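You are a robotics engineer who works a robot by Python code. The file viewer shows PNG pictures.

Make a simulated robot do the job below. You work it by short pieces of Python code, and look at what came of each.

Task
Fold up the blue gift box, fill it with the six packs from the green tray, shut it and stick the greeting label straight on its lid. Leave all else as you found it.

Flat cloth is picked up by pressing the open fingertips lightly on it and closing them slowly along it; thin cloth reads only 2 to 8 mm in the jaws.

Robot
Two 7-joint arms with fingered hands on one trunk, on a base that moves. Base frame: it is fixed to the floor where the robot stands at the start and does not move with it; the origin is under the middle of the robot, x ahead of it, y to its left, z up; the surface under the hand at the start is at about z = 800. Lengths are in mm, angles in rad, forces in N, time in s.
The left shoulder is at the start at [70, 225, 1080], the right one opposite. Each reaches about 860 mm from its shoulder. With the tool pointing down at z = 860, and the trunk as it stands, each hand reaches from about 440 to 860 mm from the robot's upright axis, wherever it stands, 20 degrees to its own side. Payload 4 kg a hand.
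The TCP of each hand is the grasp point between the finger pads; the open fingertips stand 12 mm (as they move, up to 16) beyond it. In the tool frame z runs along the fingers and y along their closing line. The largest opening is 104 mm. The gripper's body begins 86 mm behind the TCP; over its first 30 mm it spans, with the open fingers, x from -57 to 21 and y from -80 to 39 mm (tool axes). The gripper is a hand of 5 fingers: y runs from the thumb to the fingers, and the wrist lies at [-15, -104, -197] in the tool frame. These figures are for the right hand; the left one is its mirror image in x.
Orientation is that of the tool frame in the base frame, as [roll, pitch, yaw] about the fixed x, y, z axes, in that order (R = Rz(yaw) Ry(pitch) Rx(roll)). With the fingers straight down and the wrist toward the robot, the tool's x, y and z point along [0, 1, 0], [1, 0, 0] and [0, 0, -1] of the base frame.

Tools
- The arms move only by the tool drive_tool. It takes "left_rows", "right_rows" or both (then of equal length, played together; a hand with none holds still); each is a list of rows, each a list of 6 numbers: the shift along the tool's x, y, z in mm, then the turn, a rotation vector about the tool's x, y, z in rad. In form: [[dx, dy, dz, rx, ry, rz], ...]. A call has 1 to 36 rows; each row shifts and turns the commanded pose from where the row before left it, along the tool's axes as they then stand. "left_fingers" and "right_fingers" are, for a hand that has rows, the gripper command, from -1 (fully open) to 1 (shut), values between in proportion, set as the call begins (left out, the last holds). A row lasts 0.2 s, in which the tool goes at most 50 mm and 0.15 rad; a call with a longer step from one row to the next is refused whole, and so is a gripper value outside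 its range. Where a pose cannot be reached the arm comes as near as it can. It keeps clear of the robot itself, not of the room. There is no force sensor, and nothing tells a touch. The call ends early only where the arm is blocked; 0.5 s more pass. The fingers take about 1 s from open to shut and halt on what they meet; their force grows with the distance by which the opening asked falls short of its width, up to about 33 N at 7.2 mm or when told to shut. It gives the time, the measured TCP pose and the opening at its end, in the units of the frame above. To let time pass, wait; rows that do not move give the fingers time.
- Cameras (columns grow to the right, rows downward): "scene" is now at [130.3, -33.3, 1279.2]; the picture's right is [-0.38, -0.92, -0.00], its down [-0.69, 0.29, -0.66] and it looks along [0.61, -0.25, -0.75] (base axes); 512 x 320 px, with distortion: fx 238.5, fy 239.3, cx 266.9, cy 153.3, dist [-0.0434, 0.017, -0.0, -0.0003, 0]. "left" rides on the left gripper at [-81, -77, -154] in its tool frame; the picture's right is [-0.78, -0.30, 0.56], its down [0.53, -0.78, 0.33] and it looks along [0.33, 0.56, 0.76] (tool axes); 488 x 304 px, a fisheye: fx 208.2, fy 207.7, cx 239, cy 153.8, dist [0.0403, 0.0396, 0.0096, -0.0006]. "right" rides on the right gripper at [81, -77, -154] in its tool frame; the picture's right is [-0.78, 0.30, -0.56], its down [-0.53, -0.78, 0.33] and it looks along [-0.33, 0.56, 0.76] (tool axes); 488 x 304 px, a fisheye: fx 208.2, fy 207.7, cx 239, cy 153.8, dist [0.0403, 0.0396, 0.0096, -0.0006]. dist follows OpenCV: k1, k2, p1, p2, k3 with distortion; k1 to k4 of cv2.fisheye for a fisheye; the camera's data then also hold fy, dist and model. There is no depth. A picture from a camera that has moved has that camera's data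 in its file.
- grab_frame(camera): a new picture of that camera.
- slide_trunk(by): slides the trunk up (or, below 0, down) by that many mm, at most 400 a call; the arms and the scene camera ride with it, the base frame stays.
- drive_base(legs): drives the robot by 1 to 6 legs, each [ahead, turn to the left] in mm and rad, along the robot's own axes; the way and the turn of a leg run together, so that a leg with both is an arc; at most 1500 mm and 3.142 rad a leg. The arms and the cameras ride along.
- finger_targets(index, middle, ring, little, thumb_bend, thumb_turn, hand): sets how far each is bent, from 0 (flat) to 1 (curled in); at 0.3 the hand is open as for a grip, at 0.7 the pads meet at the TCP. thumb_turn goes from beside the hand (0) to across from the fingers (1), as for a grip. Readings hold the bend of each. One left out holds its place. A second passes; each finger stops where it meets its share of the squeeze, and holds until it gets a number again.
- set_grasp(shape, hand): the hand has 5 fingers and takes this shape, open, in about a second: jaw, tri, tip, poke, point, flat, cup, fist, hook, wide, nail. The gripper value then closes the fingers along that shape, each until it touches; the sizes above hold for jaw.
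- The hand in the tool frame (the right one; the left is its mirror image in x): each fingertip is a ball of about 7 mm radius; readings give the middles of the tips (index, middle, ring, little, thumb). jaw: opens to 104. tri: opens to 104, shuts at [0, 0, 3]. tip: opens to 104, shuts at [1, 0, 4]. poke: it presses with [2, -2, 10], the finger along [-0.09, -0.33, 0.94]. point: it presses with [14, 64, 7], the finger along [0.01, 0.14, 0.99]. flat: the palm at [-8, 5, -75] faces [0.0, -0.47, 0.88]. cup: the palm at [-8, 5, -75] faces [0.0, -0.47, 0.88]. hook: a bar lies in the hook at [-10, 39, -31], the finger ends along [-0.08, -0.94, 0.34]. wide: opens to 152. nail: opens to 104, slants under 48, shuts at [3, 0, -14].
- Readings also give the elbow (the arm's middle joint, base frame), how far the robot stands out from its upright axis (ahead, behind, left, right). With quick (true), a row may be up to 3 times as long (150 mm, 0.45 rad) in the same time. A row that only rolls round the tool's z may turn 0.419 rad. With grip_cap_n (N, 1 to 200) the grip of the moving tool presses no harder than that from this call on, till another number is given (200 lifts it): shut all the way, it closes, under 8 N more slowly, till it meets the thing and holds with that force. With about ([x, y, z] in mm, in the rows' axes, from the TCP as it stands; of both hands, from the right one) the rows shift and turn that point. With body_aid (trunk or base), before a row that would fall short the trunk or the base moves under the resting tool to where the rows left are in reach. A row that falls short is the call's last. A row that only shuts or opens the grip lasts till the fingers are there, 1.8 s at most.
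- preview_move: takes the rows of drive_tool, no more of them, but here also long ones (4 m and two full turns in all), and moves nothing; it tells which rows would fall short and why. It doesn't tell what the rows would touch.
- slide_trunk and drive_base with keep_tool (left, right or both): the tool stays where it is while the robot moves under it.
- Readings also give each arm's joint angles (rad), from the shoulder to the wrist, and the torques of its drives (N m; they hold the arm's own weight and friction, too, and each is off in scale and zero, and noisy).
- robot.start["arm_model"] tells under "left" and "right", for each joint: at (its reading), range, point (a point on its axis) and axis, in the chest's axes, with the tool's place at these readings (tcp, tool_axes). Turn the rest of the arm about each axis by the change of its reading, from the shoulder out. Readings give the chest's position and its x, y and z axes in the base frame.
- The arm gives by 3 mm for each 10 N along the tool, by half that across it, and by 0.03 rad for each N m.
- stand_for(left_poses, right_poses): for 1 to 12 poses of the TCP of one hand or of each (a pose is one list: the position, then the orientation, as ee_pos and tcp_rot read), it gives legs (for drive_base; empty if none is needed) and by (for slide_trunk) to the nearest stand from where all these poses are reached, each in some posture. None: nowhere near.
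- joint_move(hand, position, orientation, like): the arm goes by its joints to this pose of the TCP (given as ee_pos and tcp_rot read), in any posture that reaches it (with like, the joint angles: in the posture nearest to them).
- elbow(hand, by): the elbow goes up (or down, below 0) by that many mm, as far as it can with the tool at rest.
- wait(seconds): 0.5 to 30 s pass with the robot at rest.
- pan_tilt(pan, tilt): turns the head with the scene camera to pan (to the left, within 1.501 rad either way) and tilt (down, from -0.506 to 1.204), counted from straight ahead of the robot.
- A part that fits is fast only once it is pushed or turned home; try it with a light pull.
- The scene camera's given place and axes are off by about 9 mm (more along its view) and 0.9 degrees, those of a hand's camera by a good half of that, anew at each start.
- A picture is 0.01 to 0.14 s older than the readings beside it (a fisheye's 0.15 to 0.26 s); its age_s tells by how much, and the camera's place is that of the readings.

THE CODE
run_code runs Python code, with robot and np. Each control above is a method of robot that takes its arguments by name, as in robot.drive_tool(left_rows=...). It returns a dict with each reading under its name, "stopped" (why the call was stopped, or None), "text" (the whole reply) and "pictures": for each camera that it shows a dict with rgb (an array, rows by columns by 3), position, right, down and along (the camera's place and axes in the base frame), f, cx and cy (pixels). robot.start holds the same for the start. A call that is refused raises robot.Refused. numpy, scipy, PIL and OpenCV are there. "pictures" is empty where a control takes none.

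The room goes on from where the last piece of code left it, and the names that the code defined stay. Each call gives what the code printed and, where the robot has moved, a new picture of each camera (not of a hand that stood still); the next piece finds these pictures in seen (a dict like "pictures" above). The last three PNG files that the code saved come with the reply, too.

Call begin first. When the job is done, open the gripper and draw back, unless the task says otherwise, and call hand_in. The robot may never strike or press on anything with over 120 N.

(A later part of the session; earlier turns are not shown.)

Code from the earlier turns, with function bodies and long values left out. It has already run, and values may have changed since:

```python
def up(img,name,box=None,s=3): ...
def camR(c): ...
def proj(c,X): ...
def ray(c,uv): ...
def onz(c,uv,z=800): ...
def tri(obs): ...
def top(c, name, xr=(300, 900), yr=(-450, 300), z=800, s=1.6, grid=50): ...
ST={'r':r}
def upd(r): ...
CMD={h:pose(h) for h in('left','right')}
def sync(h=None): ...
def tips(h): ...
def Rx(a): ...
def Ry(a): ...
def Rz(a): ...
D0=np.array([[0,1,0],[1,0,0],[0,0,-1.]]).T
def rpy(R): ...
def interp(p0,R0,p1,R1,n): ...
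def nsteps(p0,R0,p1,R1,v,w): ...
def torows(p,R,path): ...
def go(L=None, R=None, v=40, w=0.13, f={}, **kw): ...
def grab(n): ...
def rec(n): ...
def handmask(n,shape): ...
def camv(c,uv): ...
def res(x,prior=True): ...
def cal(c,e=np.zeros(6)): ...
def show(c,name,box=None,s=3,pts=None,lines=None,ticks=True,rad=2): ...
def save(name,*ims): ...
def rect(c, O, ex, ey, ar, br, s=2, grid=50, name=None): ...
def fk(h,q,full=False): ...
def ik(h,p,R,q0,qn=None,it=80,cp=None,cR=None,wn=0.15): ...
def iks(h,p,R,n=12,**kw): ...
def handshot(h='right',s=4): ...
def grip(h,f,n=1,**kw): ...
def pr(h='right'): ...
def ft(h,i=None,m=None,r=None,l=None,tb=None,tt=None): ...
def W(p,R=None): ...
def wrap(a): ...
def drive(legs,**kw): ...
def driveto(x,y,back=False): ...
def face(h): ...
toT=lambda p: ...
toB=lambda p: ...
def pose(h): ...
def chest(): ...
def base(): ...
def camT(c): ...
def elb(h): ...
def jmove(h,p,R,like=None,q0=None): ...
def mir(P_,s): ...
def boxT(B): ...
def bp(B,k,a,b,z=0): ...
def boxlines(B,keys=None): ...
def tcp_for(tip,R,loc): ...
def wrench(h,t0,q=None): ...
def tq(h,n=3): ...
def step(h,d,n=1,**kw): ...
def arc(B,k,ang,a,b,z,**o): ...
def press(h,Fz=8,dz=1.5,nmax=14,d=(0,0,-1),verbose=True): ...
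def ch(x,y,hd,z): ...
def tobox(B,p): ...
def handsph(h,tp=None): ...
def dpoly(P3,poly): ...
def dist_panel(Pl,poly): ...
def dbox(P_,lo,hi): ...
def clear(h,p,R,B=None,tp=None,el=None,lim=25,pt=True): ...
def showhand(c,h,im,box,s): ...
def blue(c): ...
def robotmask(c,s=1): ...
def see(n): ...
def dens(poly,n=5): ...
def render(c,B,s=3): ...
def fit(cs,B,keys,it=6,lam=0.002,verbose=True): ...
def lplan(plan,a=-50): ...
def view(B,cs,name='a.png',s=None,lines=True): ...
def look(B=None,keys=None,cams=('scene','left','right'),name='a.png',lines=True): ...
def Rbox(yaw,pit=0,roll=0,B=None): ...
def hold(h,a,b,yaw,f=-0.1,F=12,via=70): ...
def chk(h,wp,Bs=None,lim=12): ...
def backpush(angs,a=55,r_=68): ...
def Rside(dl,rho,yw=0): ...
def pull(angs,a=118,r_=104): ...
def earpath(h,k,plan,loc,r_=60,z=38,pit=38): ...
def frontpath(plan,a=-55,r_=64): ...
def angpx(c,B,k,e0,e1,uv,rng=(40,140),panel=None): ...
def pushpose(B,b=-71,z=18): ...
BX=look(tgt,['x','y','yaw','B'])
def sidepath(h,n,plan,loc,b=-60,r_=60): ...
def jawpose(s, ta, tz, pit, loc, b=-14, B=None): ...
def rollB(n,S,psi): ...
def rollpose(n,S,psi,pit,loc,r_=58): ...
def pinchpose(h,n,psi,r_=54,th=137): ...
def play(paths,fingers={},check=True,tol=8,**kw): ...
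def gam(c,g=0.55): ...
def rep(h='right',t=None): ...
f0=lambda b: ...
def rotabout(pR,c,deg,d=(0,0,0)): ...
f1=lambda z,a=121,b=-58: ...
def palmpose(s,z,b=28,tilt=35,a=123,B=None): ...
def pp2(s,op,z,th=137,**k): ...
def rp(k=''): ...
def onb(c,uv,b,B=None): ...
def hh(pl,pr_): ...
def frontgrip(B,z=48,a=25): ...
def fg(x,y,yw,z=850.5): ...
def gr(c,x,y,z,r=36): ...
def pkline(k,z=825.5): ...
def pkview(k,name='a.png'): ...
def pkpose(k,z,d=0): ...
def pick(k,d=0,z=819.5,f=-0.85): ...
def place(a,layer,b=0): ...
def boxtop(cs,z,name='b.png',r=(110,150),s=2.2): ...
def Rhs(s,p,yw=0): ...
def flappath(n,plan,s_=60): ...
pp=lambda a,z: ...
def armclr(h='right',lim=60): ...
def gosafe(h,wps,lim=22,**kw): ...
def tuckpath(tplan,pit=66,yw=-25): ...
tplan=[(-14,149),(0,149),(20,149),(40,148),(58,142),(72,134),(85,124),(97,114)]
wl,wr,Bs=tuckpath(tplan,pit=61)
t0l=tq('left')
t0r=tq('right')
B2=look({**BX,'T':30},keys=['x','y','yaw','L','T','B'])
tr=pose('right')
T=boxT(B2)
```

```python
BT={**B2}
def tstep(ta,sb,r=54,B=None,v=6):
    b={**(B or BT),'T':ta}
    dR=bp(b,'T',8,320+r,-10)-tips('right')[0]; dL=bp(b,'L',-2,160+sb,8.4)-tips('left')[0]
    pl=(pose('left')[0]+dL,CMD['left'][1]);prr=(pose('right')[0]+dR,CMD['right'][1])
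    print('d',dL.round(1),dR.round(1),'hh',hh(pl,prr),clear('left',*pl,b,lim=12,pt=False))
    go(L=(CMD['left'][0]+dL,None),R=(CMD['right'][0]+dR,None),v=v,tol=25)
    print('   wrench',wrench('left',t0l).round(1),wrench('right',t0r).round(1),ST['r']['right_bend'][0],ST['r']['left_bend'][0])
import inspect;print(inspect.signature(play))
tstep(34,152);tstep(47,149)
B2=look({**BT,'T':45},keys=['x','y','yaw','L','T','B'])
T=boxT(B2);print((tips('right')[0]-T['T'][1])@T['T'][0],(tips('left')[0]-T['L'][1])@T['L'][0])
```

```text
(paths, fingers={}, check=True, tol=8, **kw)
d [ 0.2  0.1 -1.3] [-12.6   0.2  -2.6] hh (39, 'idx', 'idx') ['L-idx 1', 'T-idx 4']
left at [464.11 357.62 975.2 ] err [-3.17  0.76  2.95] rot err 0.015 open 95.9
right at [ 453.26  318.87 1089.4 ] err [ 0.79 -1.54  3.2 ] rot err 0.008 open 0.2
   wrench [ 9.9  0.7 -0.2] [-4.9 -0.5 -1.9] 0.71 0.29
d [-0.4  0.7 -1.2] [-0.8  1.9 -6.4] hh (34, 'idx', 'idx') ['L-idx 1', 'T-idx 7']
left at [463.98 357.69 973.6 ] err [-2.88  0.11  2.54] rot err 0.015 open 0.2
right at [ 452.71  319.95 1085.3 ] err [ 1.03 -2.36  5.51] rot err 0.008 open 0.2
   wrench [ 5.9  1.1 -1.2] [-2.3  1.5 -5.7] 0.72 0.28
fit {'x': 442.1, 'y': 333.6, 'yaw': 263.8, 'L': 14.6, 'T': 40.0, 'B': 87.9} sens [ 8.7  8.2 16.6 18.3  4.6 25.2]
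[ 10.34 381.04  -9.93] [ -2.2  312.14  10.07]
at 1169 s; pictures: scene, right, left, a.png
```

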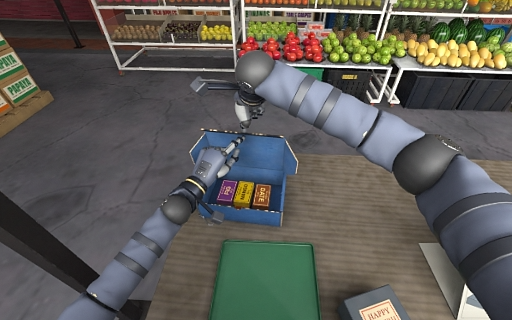

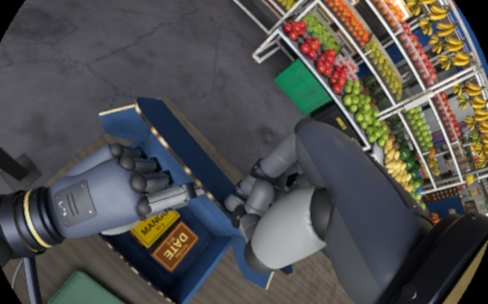

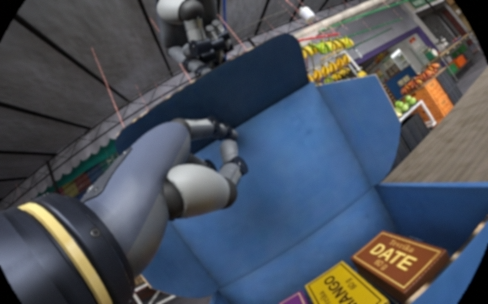

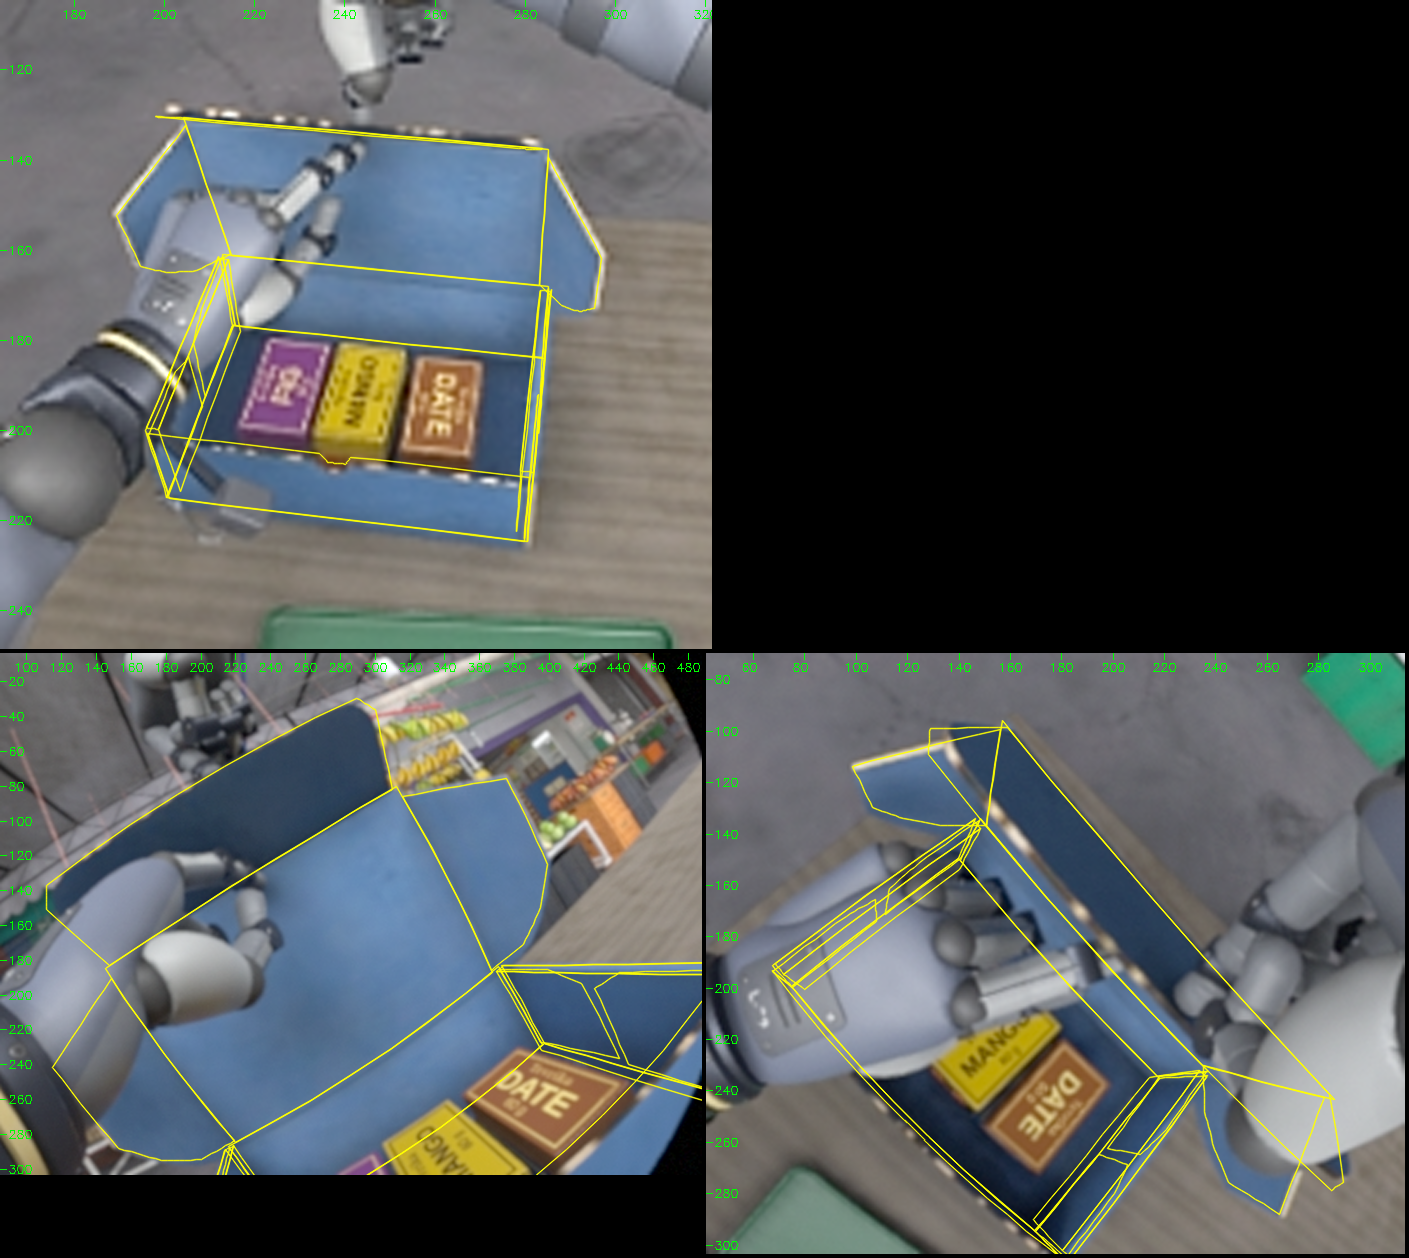

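```python
BT={**B2}
def tlook(ta,keys=['x','y','yaw','L','T','B']):
    global BT
    BT=look({**BT,'T':ta},keys=keys)
    T=boxT(BT);print('tips local',((tips('right')[0]-T['T'][1])@T['T'][0]).round(1),((tips('left')[0]-T['L'][1])@T['L'][0]).round(1))
def tstep(ta,sb,r=54,B=None,v=6,dl=9.5):
    b={**(B or BT),'T':ta}
    dR=bp(b,'T',8,320+r,-10)-tips('right')[0]; dL=bp(b,'L',-2,160+sb,dl)-tips('left')[0]
    pl=(pose('left')[0]+dL,CMD['left'][1]);prr=(pose('right')[0]+dR,CMD['right'][1])
    print('d',dL.round(1),dR.round(1),'hh',hh(pl,prr),clear('left',*pl,b,lim=12,pt=False),clear('right',*prr,b,lim=12,pt=False))
    go(L=(CMD['left'][0]+dL,None),R=(CMD['right'][0]+dR,None),v=v,tol=25)
    print('   wrench',wrench('left',t0l).round(1),wrench('right',t0r).round(1),ST['r']['right_bend'][0],ST['r']['left_bend'][0])
tstep(43,152,r=51);tstep(54,149,r=46)
tlook(54)
```

```text
d [ 0.6 -0.3 -0. ] [ 6.2  1.7 -7.9] hh (30, 'idx', 'idx') ['L-idx 2', 'T-idx 5'] ['T-idx -0']
left at [464.88 360.49 973.5 ] err [-2.54  3.17  2.46] rot err 0.007 open 96.1
right at [ 457.17  322.09 1077.  ] err [-0.74 -1.9   5.12] rot err 0.005 open 0.2
   wrench [ 2.9  1.2 -0.1] [ 1.1  1.6 -9.1] 0.72 0.29
d [-0.6 -5.2 -3.4] [  0.4   0.4 -10.1] hh (23, 'idx', 'idx') ['L-idx 2', 'T-idx 7'] ['T-idx 0']
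left at [464.88 354.51 970.8 ] err [-1.91  2.39  3.12] rot err 0.008 open 96.1
right at [ 458.86  325.04 1066.4 ] err [0.51 0.68 4.64] rot err 0.010 open 0.2
   wrench [ 6.  -5.1 -1.8] [ 0.9  1.  -9.8] 0.7 0.29
fit {'x': 443.9, 'y': 333.9, 'yaw': 264.0, 'L': 10.3, 'T': 56.5, 'B': 91.1} sens [ 9.2  8.  16.5 18.1  5.9 25.3]
tips local [  4.4 355.6 -10.8] [  0.7 307.8   9.5]
at 1170 s; pictures: scene, right, left, a.png
```

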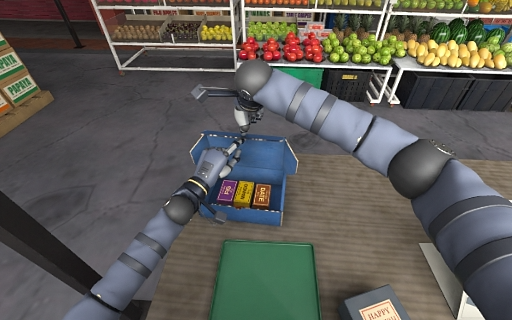

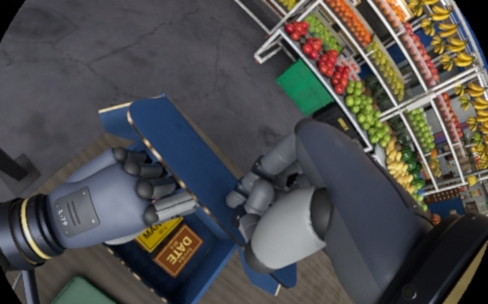

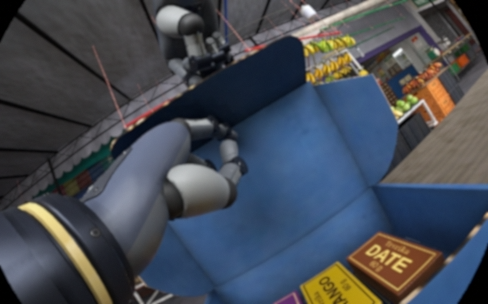

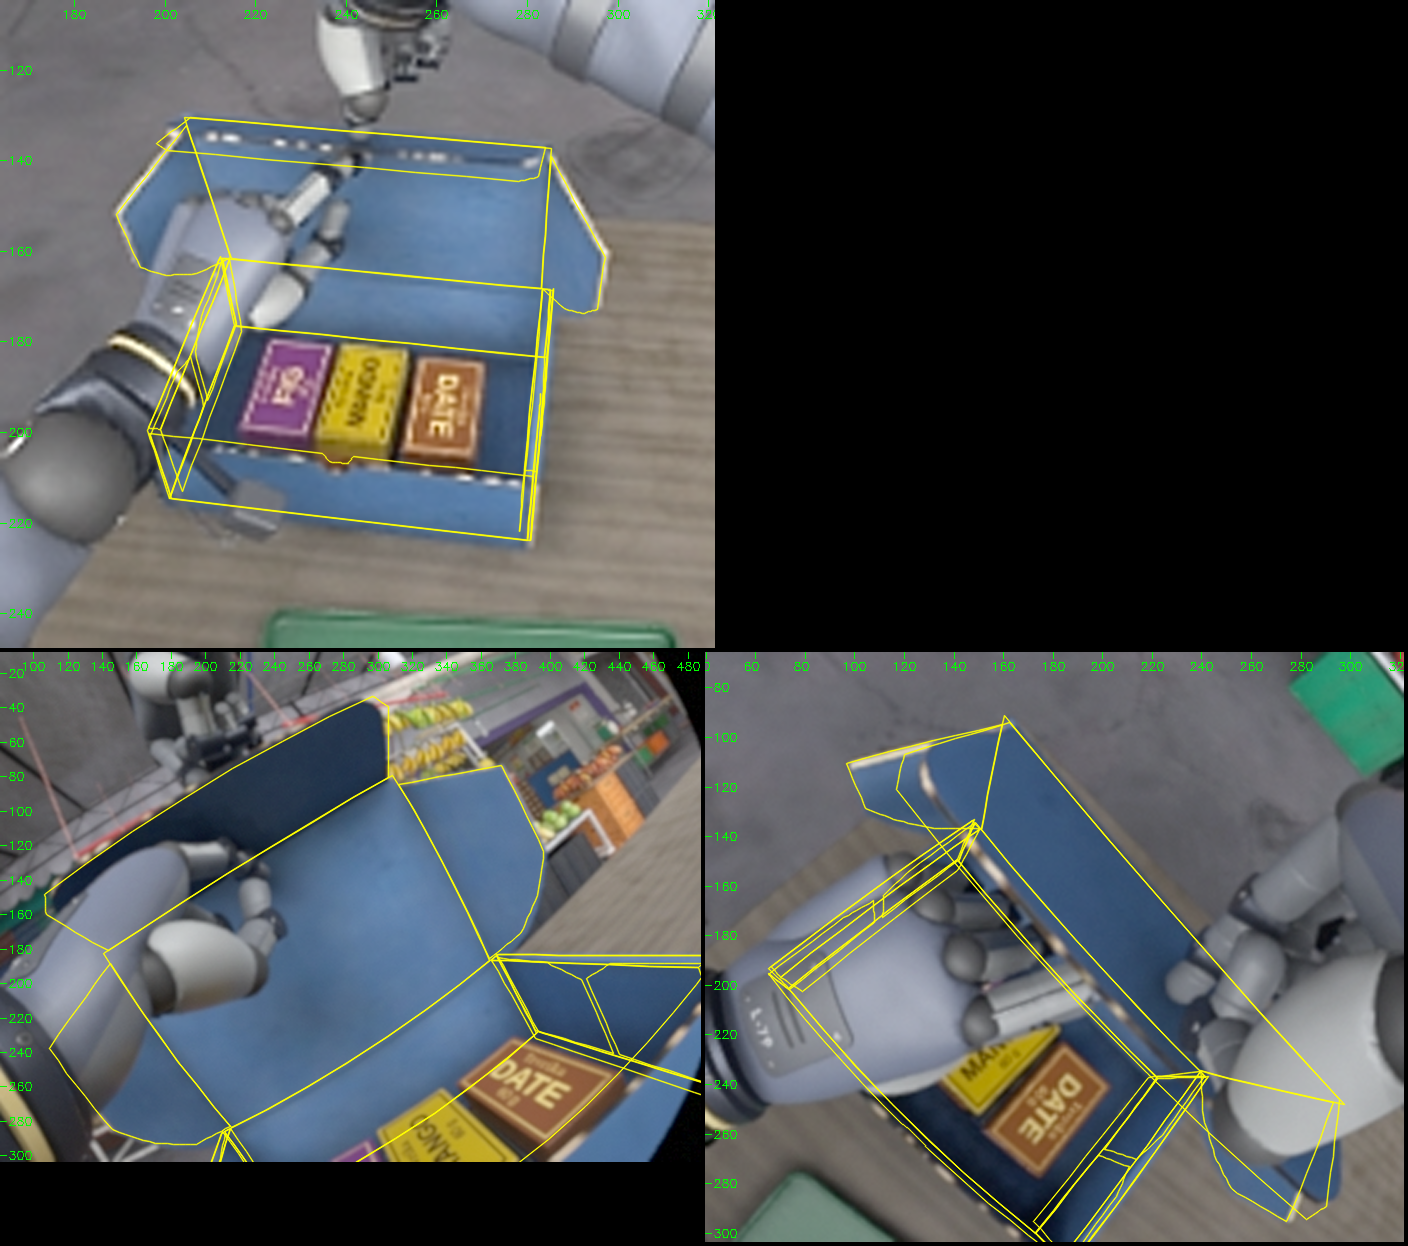

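```python
BT={**BT,'B':89,'L':13,'x':442.5}
for pit in (61,68,75):
  for ta,sb in((66,138),(78,126),(88,114),(98,102)):
    b={**BT,'T':ta};Rl=Rbox(-25,pit);p=tcp_for(bp(b,'L',0,160+sb,9),Rl,[-14,62,0])
    q=ST['r']['left_joint angles'];q,e,el,m=ik('left',p,Rl,q,qn=q,it=40)
    print(pit,ta,sb,round(e),q.round(2),clear('left',p,Rl,b,el=el,lim=22,pt=False))
```

```text
61 66 138 0 [ 0.32  0.35 -0.47  1.5  -0.33  0.1   0.79] ['L-idx 1', 'T-mid 12']
61 78 126 0 [ 0.31  0.33 -0.45  1.45 -0.34  0.14  0.77] ['L-idx 1', 'T-mid 8']
61 88 114 0 [ 0.31  0.3  -0.44  1.41 -0.34  0.18  0.75] ['L-idx 1', 'T-mid 7']
61 98 102 0 [ 0.31  0.28 -0.43  1.36 -0.34  0.22  0.73] ['L-idx 1', 'T-mid 7']
68 66 138 0 [ 0.29  0.23 -0.35  1.38 -0.33  0.31  0.66] ['L-idx 1', 'T-idx 17']
68 78 126 0 [ 0.3   0.21 -0.35  1.33 -0.32  0.35  0.64] ['L-idx 1', 'T-mid 18']
68 88 114 0 [ 0.3   0.2  -0.34  1.27 -0.32  0.39  0.62] ['F-flange 14', 'L-idx 1', 'T-mid 18', 'Rm-flange 21', 'Im-flange 21']
68 98 102 0 [ 0.31  0.18 -0.33  1.22 -0.31  0.43  0.59] ['F-flange 3', 'L-idx 1', 'T-mid 17', 'Fem-flange 15', 'Sm-flange 16', 'Rm-flange 11', 'Im-flange 11']
75 66 138 0 [ 0.31  0.15 -0.29  1.23 -0.27  0.53  0.54] ['F-flange 13', 'L-idx 1', 'T-idx 17', 'Rm-flange 21', 'Im-flange 21']
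75 78 126 0 [ 0.33  0.14 -0.29  1.17 -0.26  0.57  0.52] ['F-flange 2', 'L-idx 1', 'Fem-flange 16', 'Sm-flange 17', 'Rm-flange 11', 'Im-flange 12']
75 88 114 0 [ 0.34  0.13 -0.29  1.11 -0.25  0.61  0.5 ] ['F-flange -9', 'L-idx 1', 'Fem-flange 8', 'Sm-flange 9', 'Rm-flange 3', 'Im-flange 3']
75 98 102 0 [ 0.36  0.11 -0.29  1.04 -0.24  0.66  0.48] ['table-wrist 20', 'tray-cam 15', 'F-flange -19', 'L-idx 1', 'Fem-flange 2', 'Sm-flange 4', 'Rm-flange -3', 'Im-flange -4']
at 1170 s; pictures: none, as the robot has not moved
```

```python
def tstep(ta,sb,r=54,B=None,v=6,dl=9.5,pit=64):
    b={**(B or BT),'T':ta}
    dR=bp(b,'T',8,320+r,-10)-tips('right')[0]
    Rl=Rbox(-25,pit);loc=np.array(ST['r']['left_fingertips'][0])
    pl=(tcp_for(bp(b,'L',0,160+sb,dl),Rl,loc),Rl);dL=pl[0]-pose('left')[0];prr=(pose('right')[0]+dR,CMD['right'][1])
    print('d',dL.round(1),dR.round(1),'hh',hh(pl,prr),clear('left',*pl,b,lim=15,pt=False),clear('right',*prr,b,lim=12,pt=False))
    go(L=(CMD['left'][0]+dL,Rl),R=(CMD['right'][0]+dR,None),v=v,tol=25)
    print('   wrench',wrench('left',t0l).round(1),wrench('right',t0r).round(1),ST['r']['right_bend'][0],ST['r']['left_bend'][0])
tstep(66,138,r=42);tstep(79,127,r=44)
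tlook(79)
```

```text
d [  4.2  -0.8 -11.3] [-10.6  -2.7  -5.2] hh (26, 'idx', 'idx') ['L-idx 3'] ['T-idx -0']
left at [468.2  352.94 961.2 ] err [-2.8   1.64  4.78] rot err 0.019 open 0.0
right at [ 448.75  323.53 1063.6 ] err [0.98 1.85 7.08] rot err 0.015 open 0.2
   wrench [12.4 -4.8 -3.6] [-3.4 -0.8 -9.7] 0.68 0.27
d [  4.9   1.8 -15.1] [ -6.5   0.4 -11.5] hh (27, 'idx', 'idx') ['L-idx 3', 'T-mid 13'] ['T-idx -0']
left at [474.21 354.52 944.5 ] err [-1.66  1.45  3.18] rot err 0.002 open 96.2
right at [ 438.7   322.46 1050.  ] err [-2.59  0.38  4.94] rot err 0.006 open 0.2
   wrench [ 2.3 -2.5 -0.5] [ 1.5  0.6 -5.7] 0.73 0.29
fit {'x': 442.5, 'y': 331.7, 'yaw': 264.3, 'L': 10.3, 'T': 81.6, 'B': 89.6} sens [ 9.4  7.3 16.6 15.9  7.1 22.9]
tips local [  8.1 383.8 -10.3] [ -2.3 282.7  11.9]
at 1174 s; pictures: scene, right, left, a.png
```

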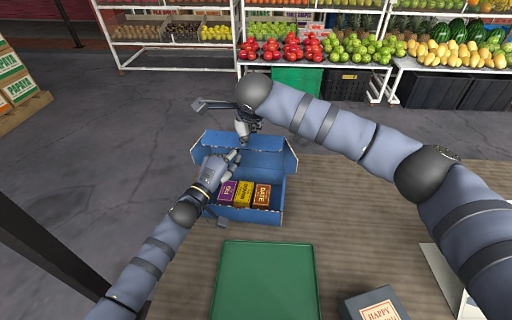

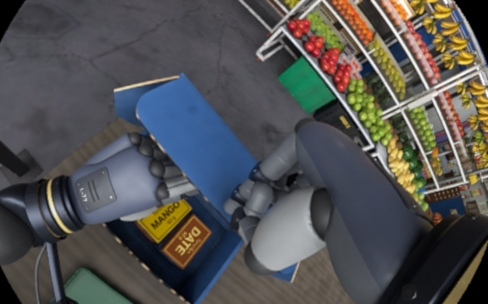

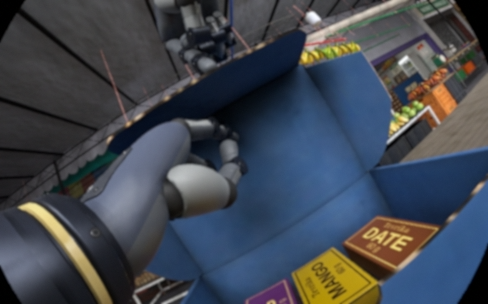

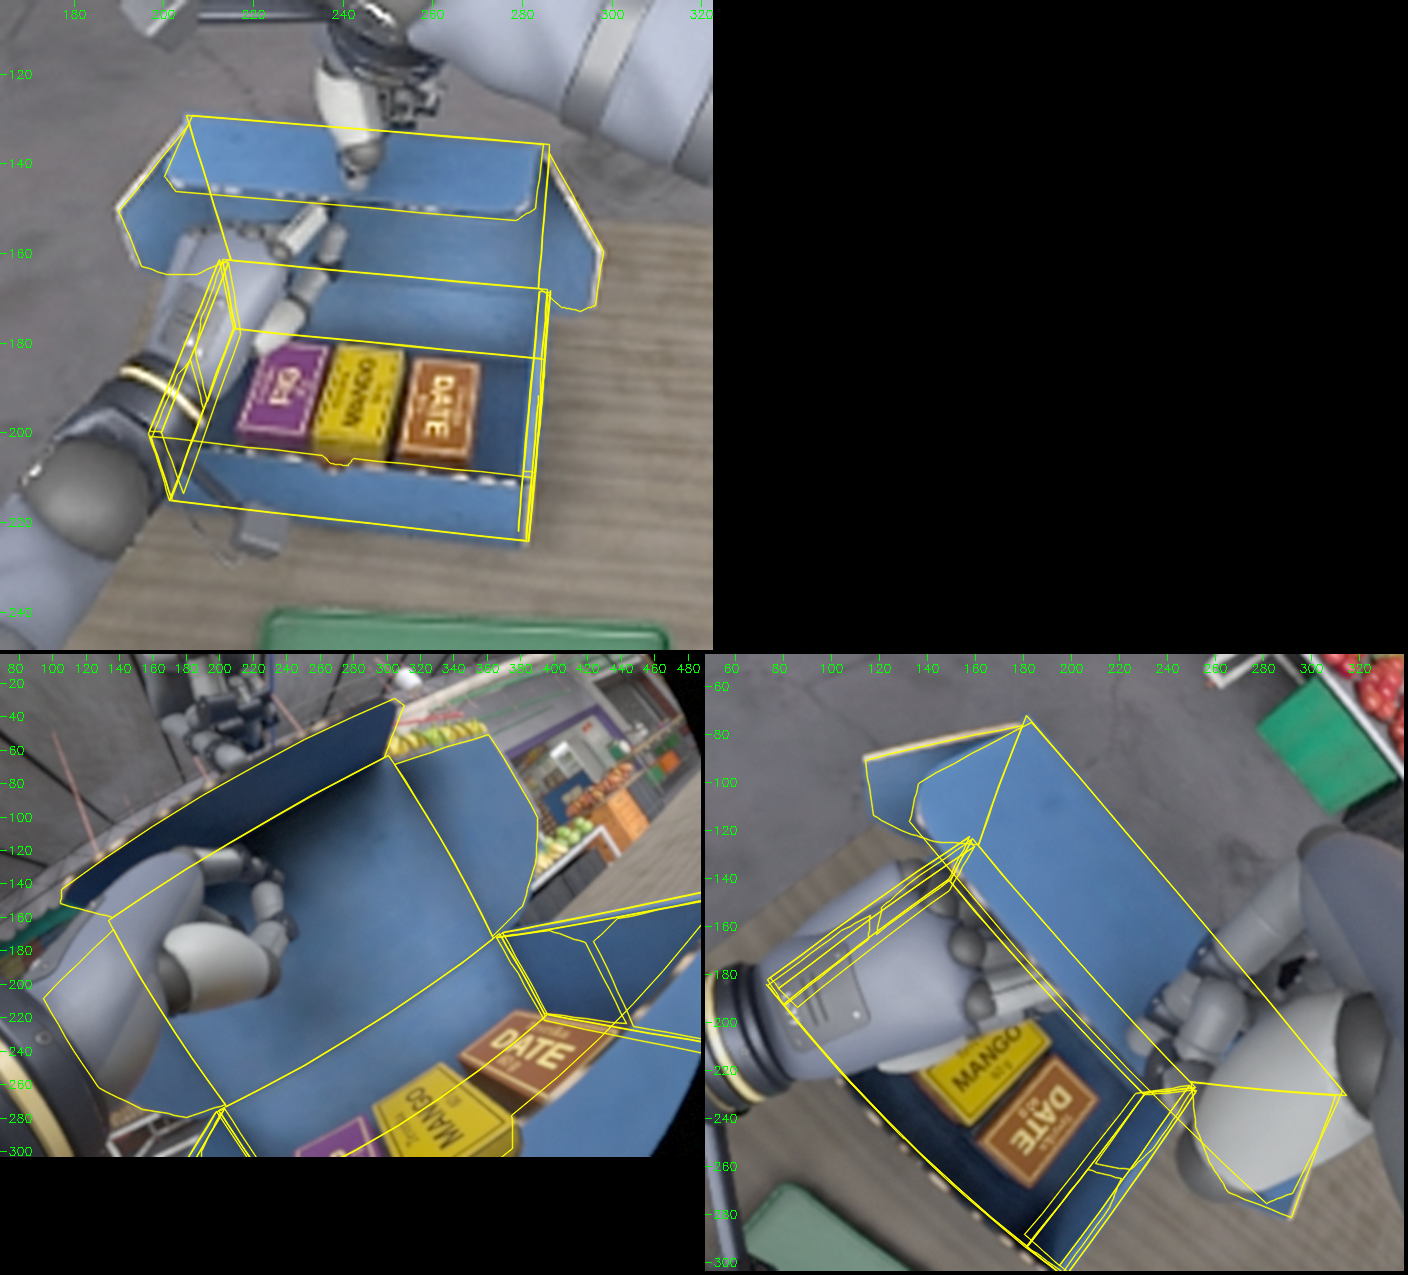

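```python
tstep(89,115,r=53,dl=11)
tlook(89)
```

```text
d [ 1.8 -2.5 -7.4] [10.1 -0.9 -7. ] hh (33, 'idx', 'idx') ['L-idx 4', 'T-mid 13'] ['T-idx 0']
left at [475.77 353.23 936.4 ] err [-1.93  2.68  2.5 ] rot err 0.001 open 96.2
right at [ 450.18  322.3  1042.7 ] err [-1.21  1.11  4.62] rot err 0.004 open 0.2
   wrench [ 0.9 -2.4 -0.4] [ 2.3  1.4 -5.8] 0.71 0.29
fit {'x': 443.1, 'y': 332.0, 'yaw': 264.1, 'L': 8.6, 'T': 95.0, 'B': 87.9} sens [ 8.5  7.7 16.4 15.2  7.  22.1]
tips local [  6.6 379.8 -11.8] [ -2.4 273.4  20.9]
at 1175 s; pictures: scene, right, left, a.png
```

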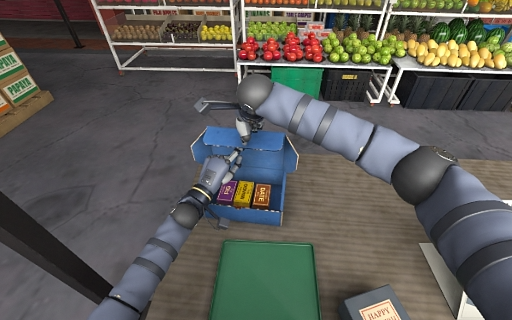

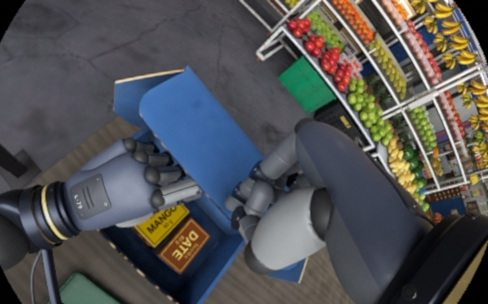

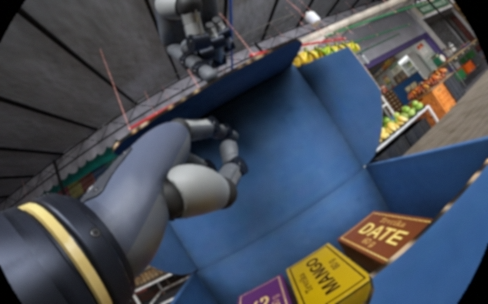

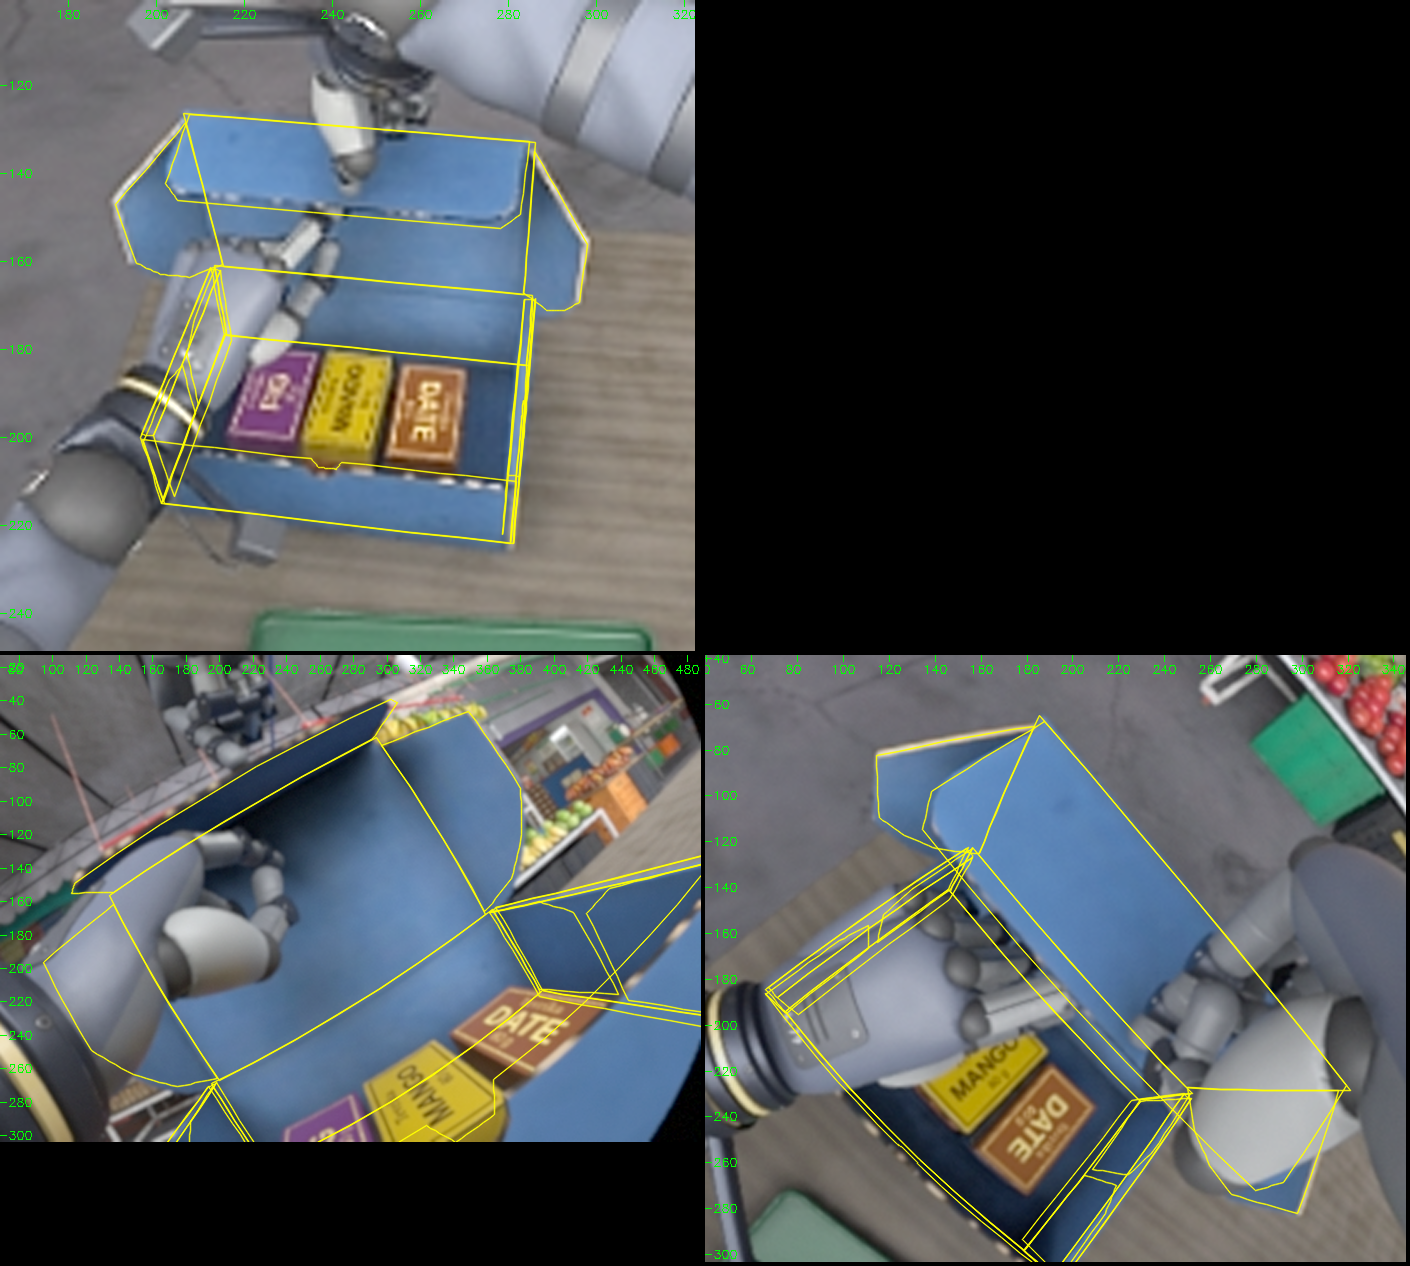

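```python
pL,RL=pose('left');sync('left')
bdir=Rz(BT['yaw']-270)@np.array([1,0,0.])
wp=[(pL-bdir*d+[0,0,dz],RL) for d,dz in((20,2),(45,6),(70,14),(95,30),(120,50))]
chk('left',wp,[BT]*5,lim=20)
go(L=wp,v=15)
b={**BT,'T':104};dR=bp(b,'T',8,320+53,-10)-tips('right')[0];print(dR)
go(R=(CMD['right'][0]+dR,None),v=6,tol=25);print(wrench('right',t0r))
tlook(104)
```

```text
0 [ 0.24  0.27 -0.38  1.45 -0.35  0.24  0.71] 0 ['T-idx 16']
1 [ 0.17  0.3  -0.37  1.55 -0.35  0.21  0.7 ] 0 ['T-idx 17']
2 [ 0.1   0.33 -0.36  1.66 -0.35  0.17  0.71] 0 ['T-idx 18']
3 [ 0.03  0.37 -0.36  1.79 -0.34  0.11  0.71] 0 []
4 [-0.03  0.42 -0.35  1.92 -0.33  0.05  0.72] 0 []
left at [357.66 366.32 986.5 ] err [1.26 0.76 0.1 ] rot err 0.001 open 96.2
[ 12.8   -2.16 -10.95]
right at [ 462.9   318.87 1029.1 ] err [-1.3  -0.16  1.98] rot err 0.004 open 0.2
[ 1.25 -0.5  -4.5 ]
fit {'x': 442.9, 'y': 333.5, 'yaw': 263.6, 'L': 6.1, 'T': 93.5, 'B': 89.5} sens [ 9.4  8.2 15.4 16.4  3.2 21.9]
tips local [ 11.6 376.5   1.2] [ -1.4 334.6 133.6]
at 1179 s; pictures: scene, right, left, a.png
```

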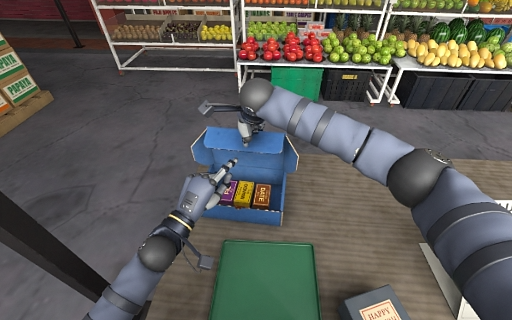

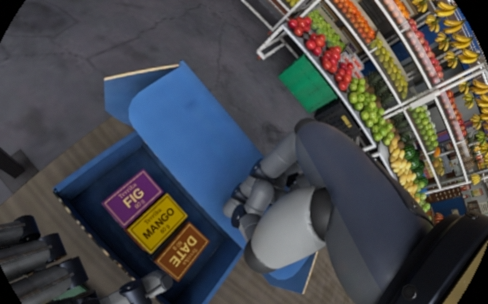

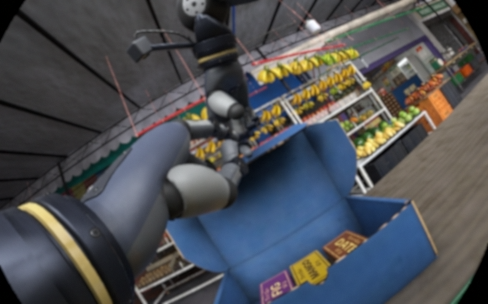

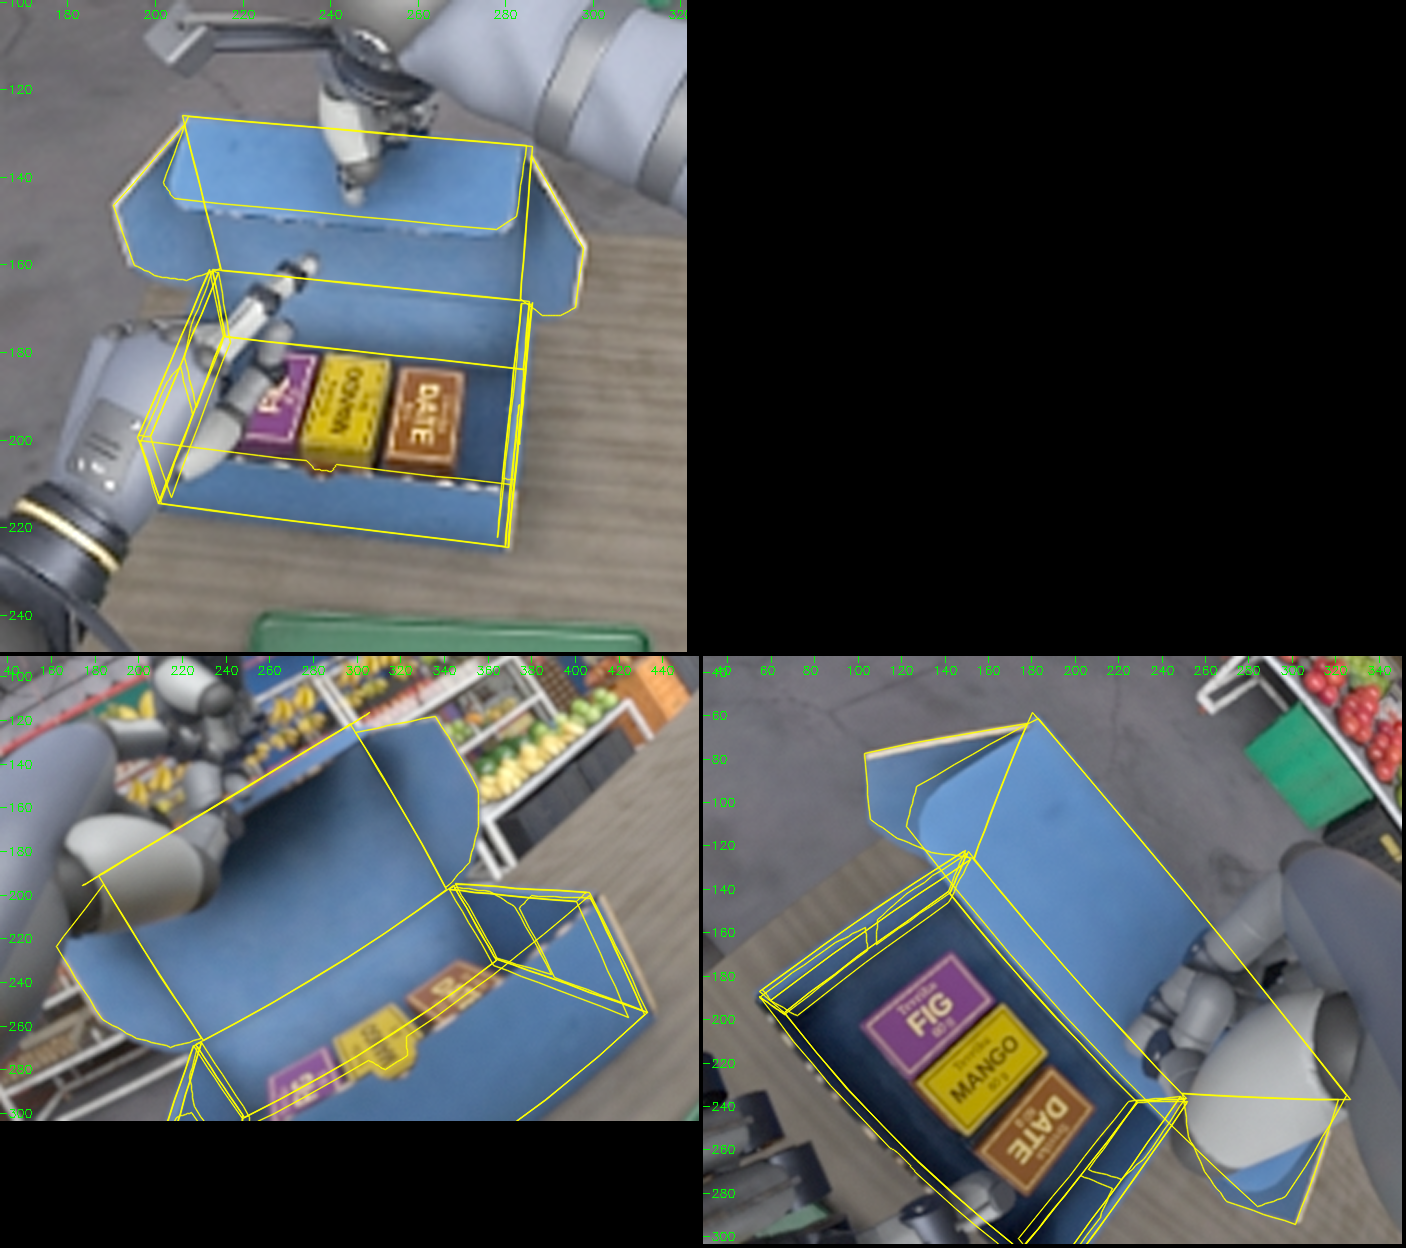

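```python
p0,R0=pose('right');tp0=tips('right')[0]
wp=[(p0+bp({**BT,'T':ta},'T',10,320+54,-10)-tp0,CMD['right'][1]) for ta in (92,78,64,50)]
wp.append((wp[-1][0]+[0,0,35],CMD['right'][1]))
go(R=wp,v=10);sync('right')
BT=look({**BT,'T':68},keys=['x','y','yaw','L','T','B','Lfm','Lfp'])
print(elb('right'))
```

```text
right at [ 480.5  317.6 1113.5] err [ 0.8  -1.04  0.51] rot err 0.006 open 0.2
fit {'x': 439.3, 'y': 335.4, 'yaw': 263.6, 'L': 2.6, 'T': 77.5, 'B': 89.9, 'Lfm': 66.8, 'Lfp': 59.1} sens [ 8.   6.9 12.7 14.3  3.7 19.7  2.7  2.4]
[ 203.75   35.74 1234.8 ]
at 1182 s; pictures: scene, right, a.png
```

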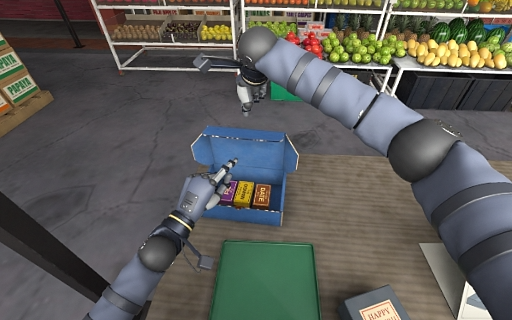

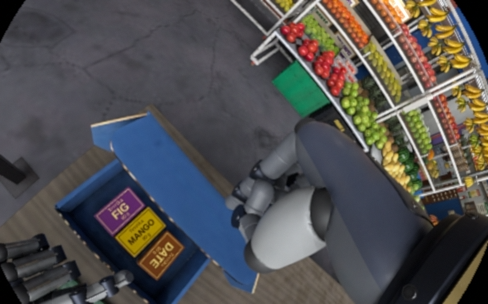

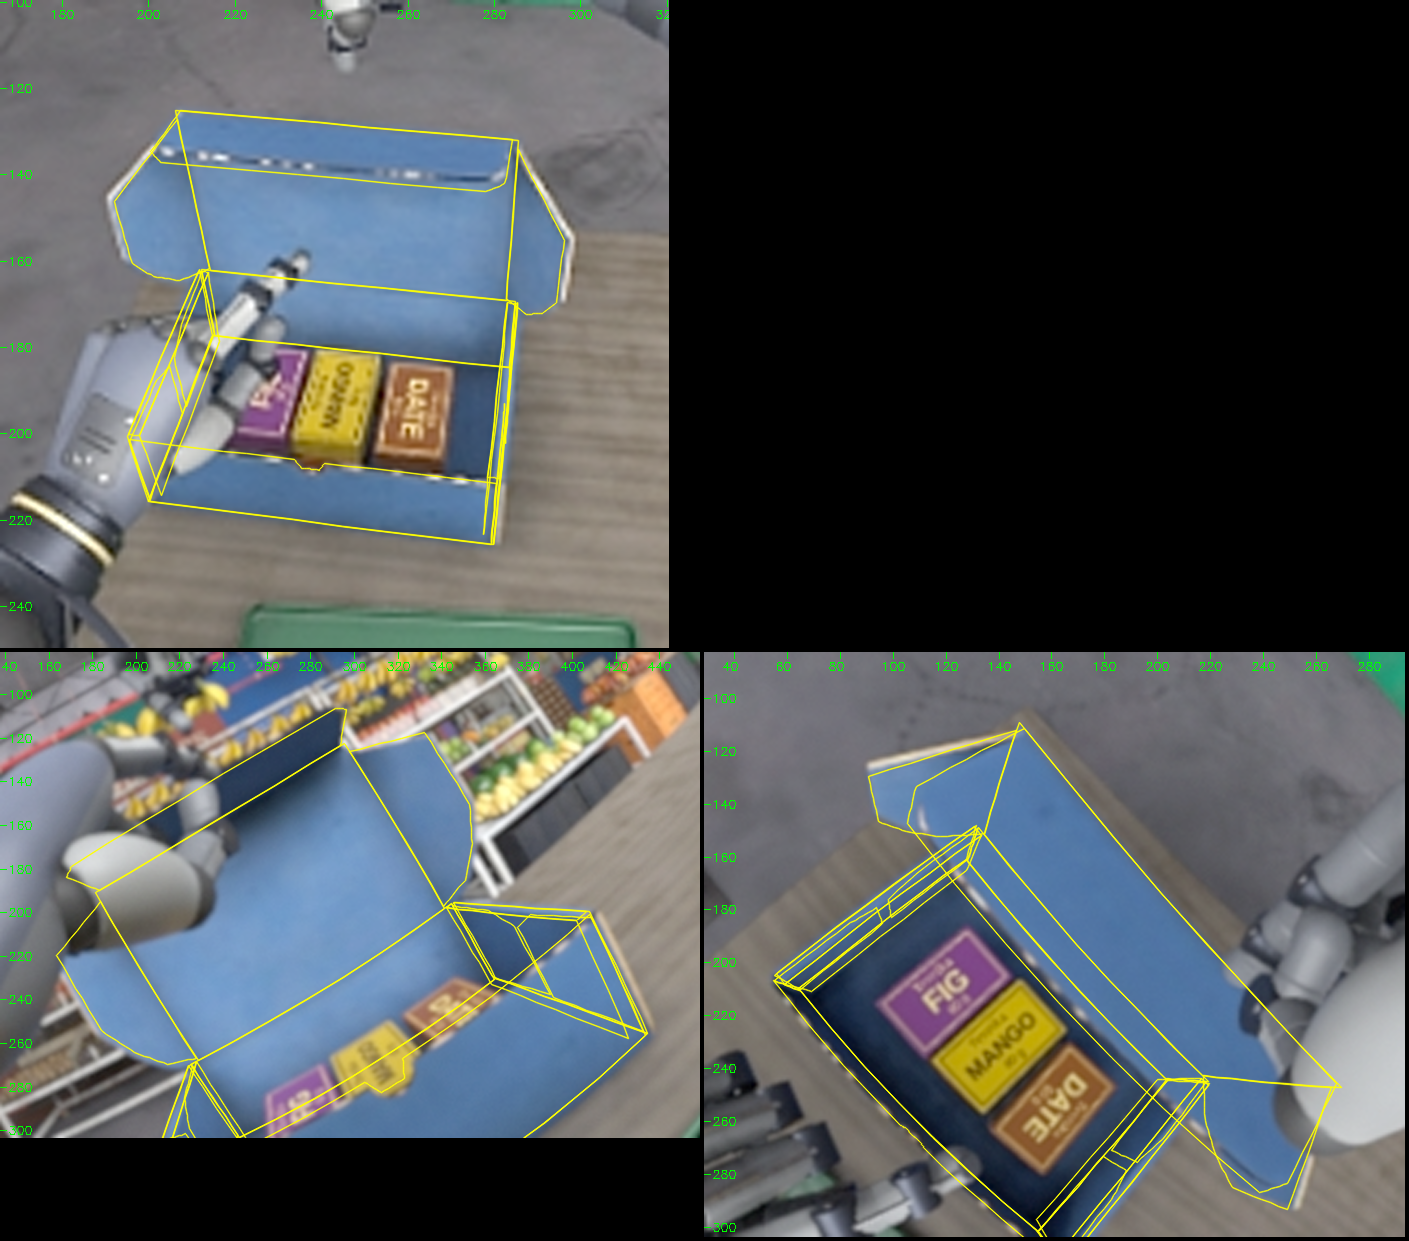

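```python
BX={**BT,'x':441,'y':333.5,'yaw':263.8,'B':89.5,'L':3.2,'T':70,'Lfm':59,'Lfp':56}
def jawtips(h,G):
    s=1 if h=='right' else -1
    return np.array([[6,G/2,8],[-11,G/2,9],[-28,G/2+1,5],[-43,G/2,-14],[0,-G/2,8]])*[s,1,1]
def corner(h,L,th,psi=35,p0=-10,s=122,d=45,B=None,G=None,roll=0):
    sg=1 if h=='right' else -1;k='Lfp' if h=='right' else 'Lfm'
    b={**(B or BX),'L':L,k:th};lean=b['B']+L-90
    R=Rz(b['yaw']-270)@Ry(-(lean+p0))@Rx(-sg*roll)@Rz(sg*psi)@D0
    pt=bp(b,k,sg*(118+d),160+s,-9)
    T=boxT(b)['L'];loc=lambda P:(P-T[1])@T[0]
    if G is None:
        Gs=np.arange(40,120,.5);G=Gs[np.argmin([abs(loc(pt+R@(jawtips(h,g)[0]-jawtips(h,g)[4]))[2]+9.5) for g in Gs])]
    tp=jawtips(h,G);p=pt-R@tp[4]
    return p,R,G,b,loc(p+R@tp[0]),loc(pt)
for psi in(25,35,45):
  for p0 in(-20,-10,0):
    for s in (115,128):
      p,R,G,b,li,lt=corner('right',48,100,psi,p0,s);print(psi,p0,s,'G',G,li.round(),lt.round(),clear('right',p,R,b,tp=jawtips('right',G),lim=14,pt=False))
```

```text
25 -20 115 G 68.0 [ 85. 255. -10.] [119. 275.  46.] ['L-idx -0', 'T-thumb -7', 'Lfp-thumb -5']
25 -20 128 G 68.0 [ 85. 268. -10.] [119. 288.  46.] ['L-idx -0', 'T-thumb -5', 'Lfp-thumb -2']
25 -10 115 G 65.0 [ 86. 265. -10.] [119. 275.  46.] ['L-idx -0', 'T-thumb -6', 'Lfp-thumb -3']
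25 -10 128 G 65.0 [ 86. 278. -10.] [119. 288.  46.] ['L-idx -0', 'T-thumb -6', 'Lfp-thumb -1']
25 0 115 G 64.0 [ 87. 275. -10.] [119. 275.  46.] ['L-idx -2', 'T-thumb -9', 'Lfp-thumb -2']
25 0 128 G 64.0 [ 87. 288. -10.] [119. 288.  46.] ['L-idx -2', 'T-thumb -7', 'Lfp-thumb -1']
35 -20 115 G 76.0 [ 71. 255.  -9.] [119. 275.  46.] ['L-idx -1', 'T-thumb -8', 'Lfp-thumb -6']
35 -20 128 G 76.0 [ 71. 268.  -9.] [119. 288.  46.] ['L-idx -1', 'T-thumb -6', 'Lfp-thumb -3']
35 -10 115 G 73.0 [ 72. 265. -10.] [119. 275.  46.] ['L-idx -0', 'T-thumb -7', 'Lfp-thumb -4']
35 -10 128 G 73.0 [ 72. 278. -10.] [119. 288.  46.] ['L-idx -0', 'T-thumb -6', 'Lfp-thumb -2']
35 0 115 G 72.0 [ 73. 275. -10.] [119. 275.  46.] ['L-idx -4', 'T-thumb -9', 'Lfp-thumb -2']
35 0 128 G 72.0 [ 73. 288. -10.] [119. 288.  46.] ['L-idx -3', 'T-thumb -8', 'Lfp-thumb -1']
45 -20 115 G 89.5 [ 52. 255. -10.] [119. 275.  46.] ['L-idx -0', 'T-thumb -10', 'Lfp-thumb -8']
45 -20 128 G 89.5 [ 52. 268. -10.] [119. 288.  46.] ['L-idx -0', 'T-thumb -7', 'Lfp-thumb -4']
45 -10 115 G 85.5 [ 54. 265.  -9.] [119. 275.  46.] ['L-idx -1', 'T-thumb -9', 'Lfp-thumb -6']
45 -10 128 G 85.5 [ 54. 278.  -9.] [119. 288.  46.] ['L-idx -1', 'T-thumb -7', 'Lfp-thumb -3']
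45 0 115 G 84.5 [ 55. 275. -10.] [119. 275.  46.] ['L-idx -6', 'T-thumb -9', 'Lfp-thumb -4']
45 0 128 G 84.5 [ 55. 288. -10.] [119. 288.  46.] ['L-idx -4', 'T-thumb -9', 'Lfp-thumb -2']
at 1182 s; pictures: none, as the robot has not moved
```

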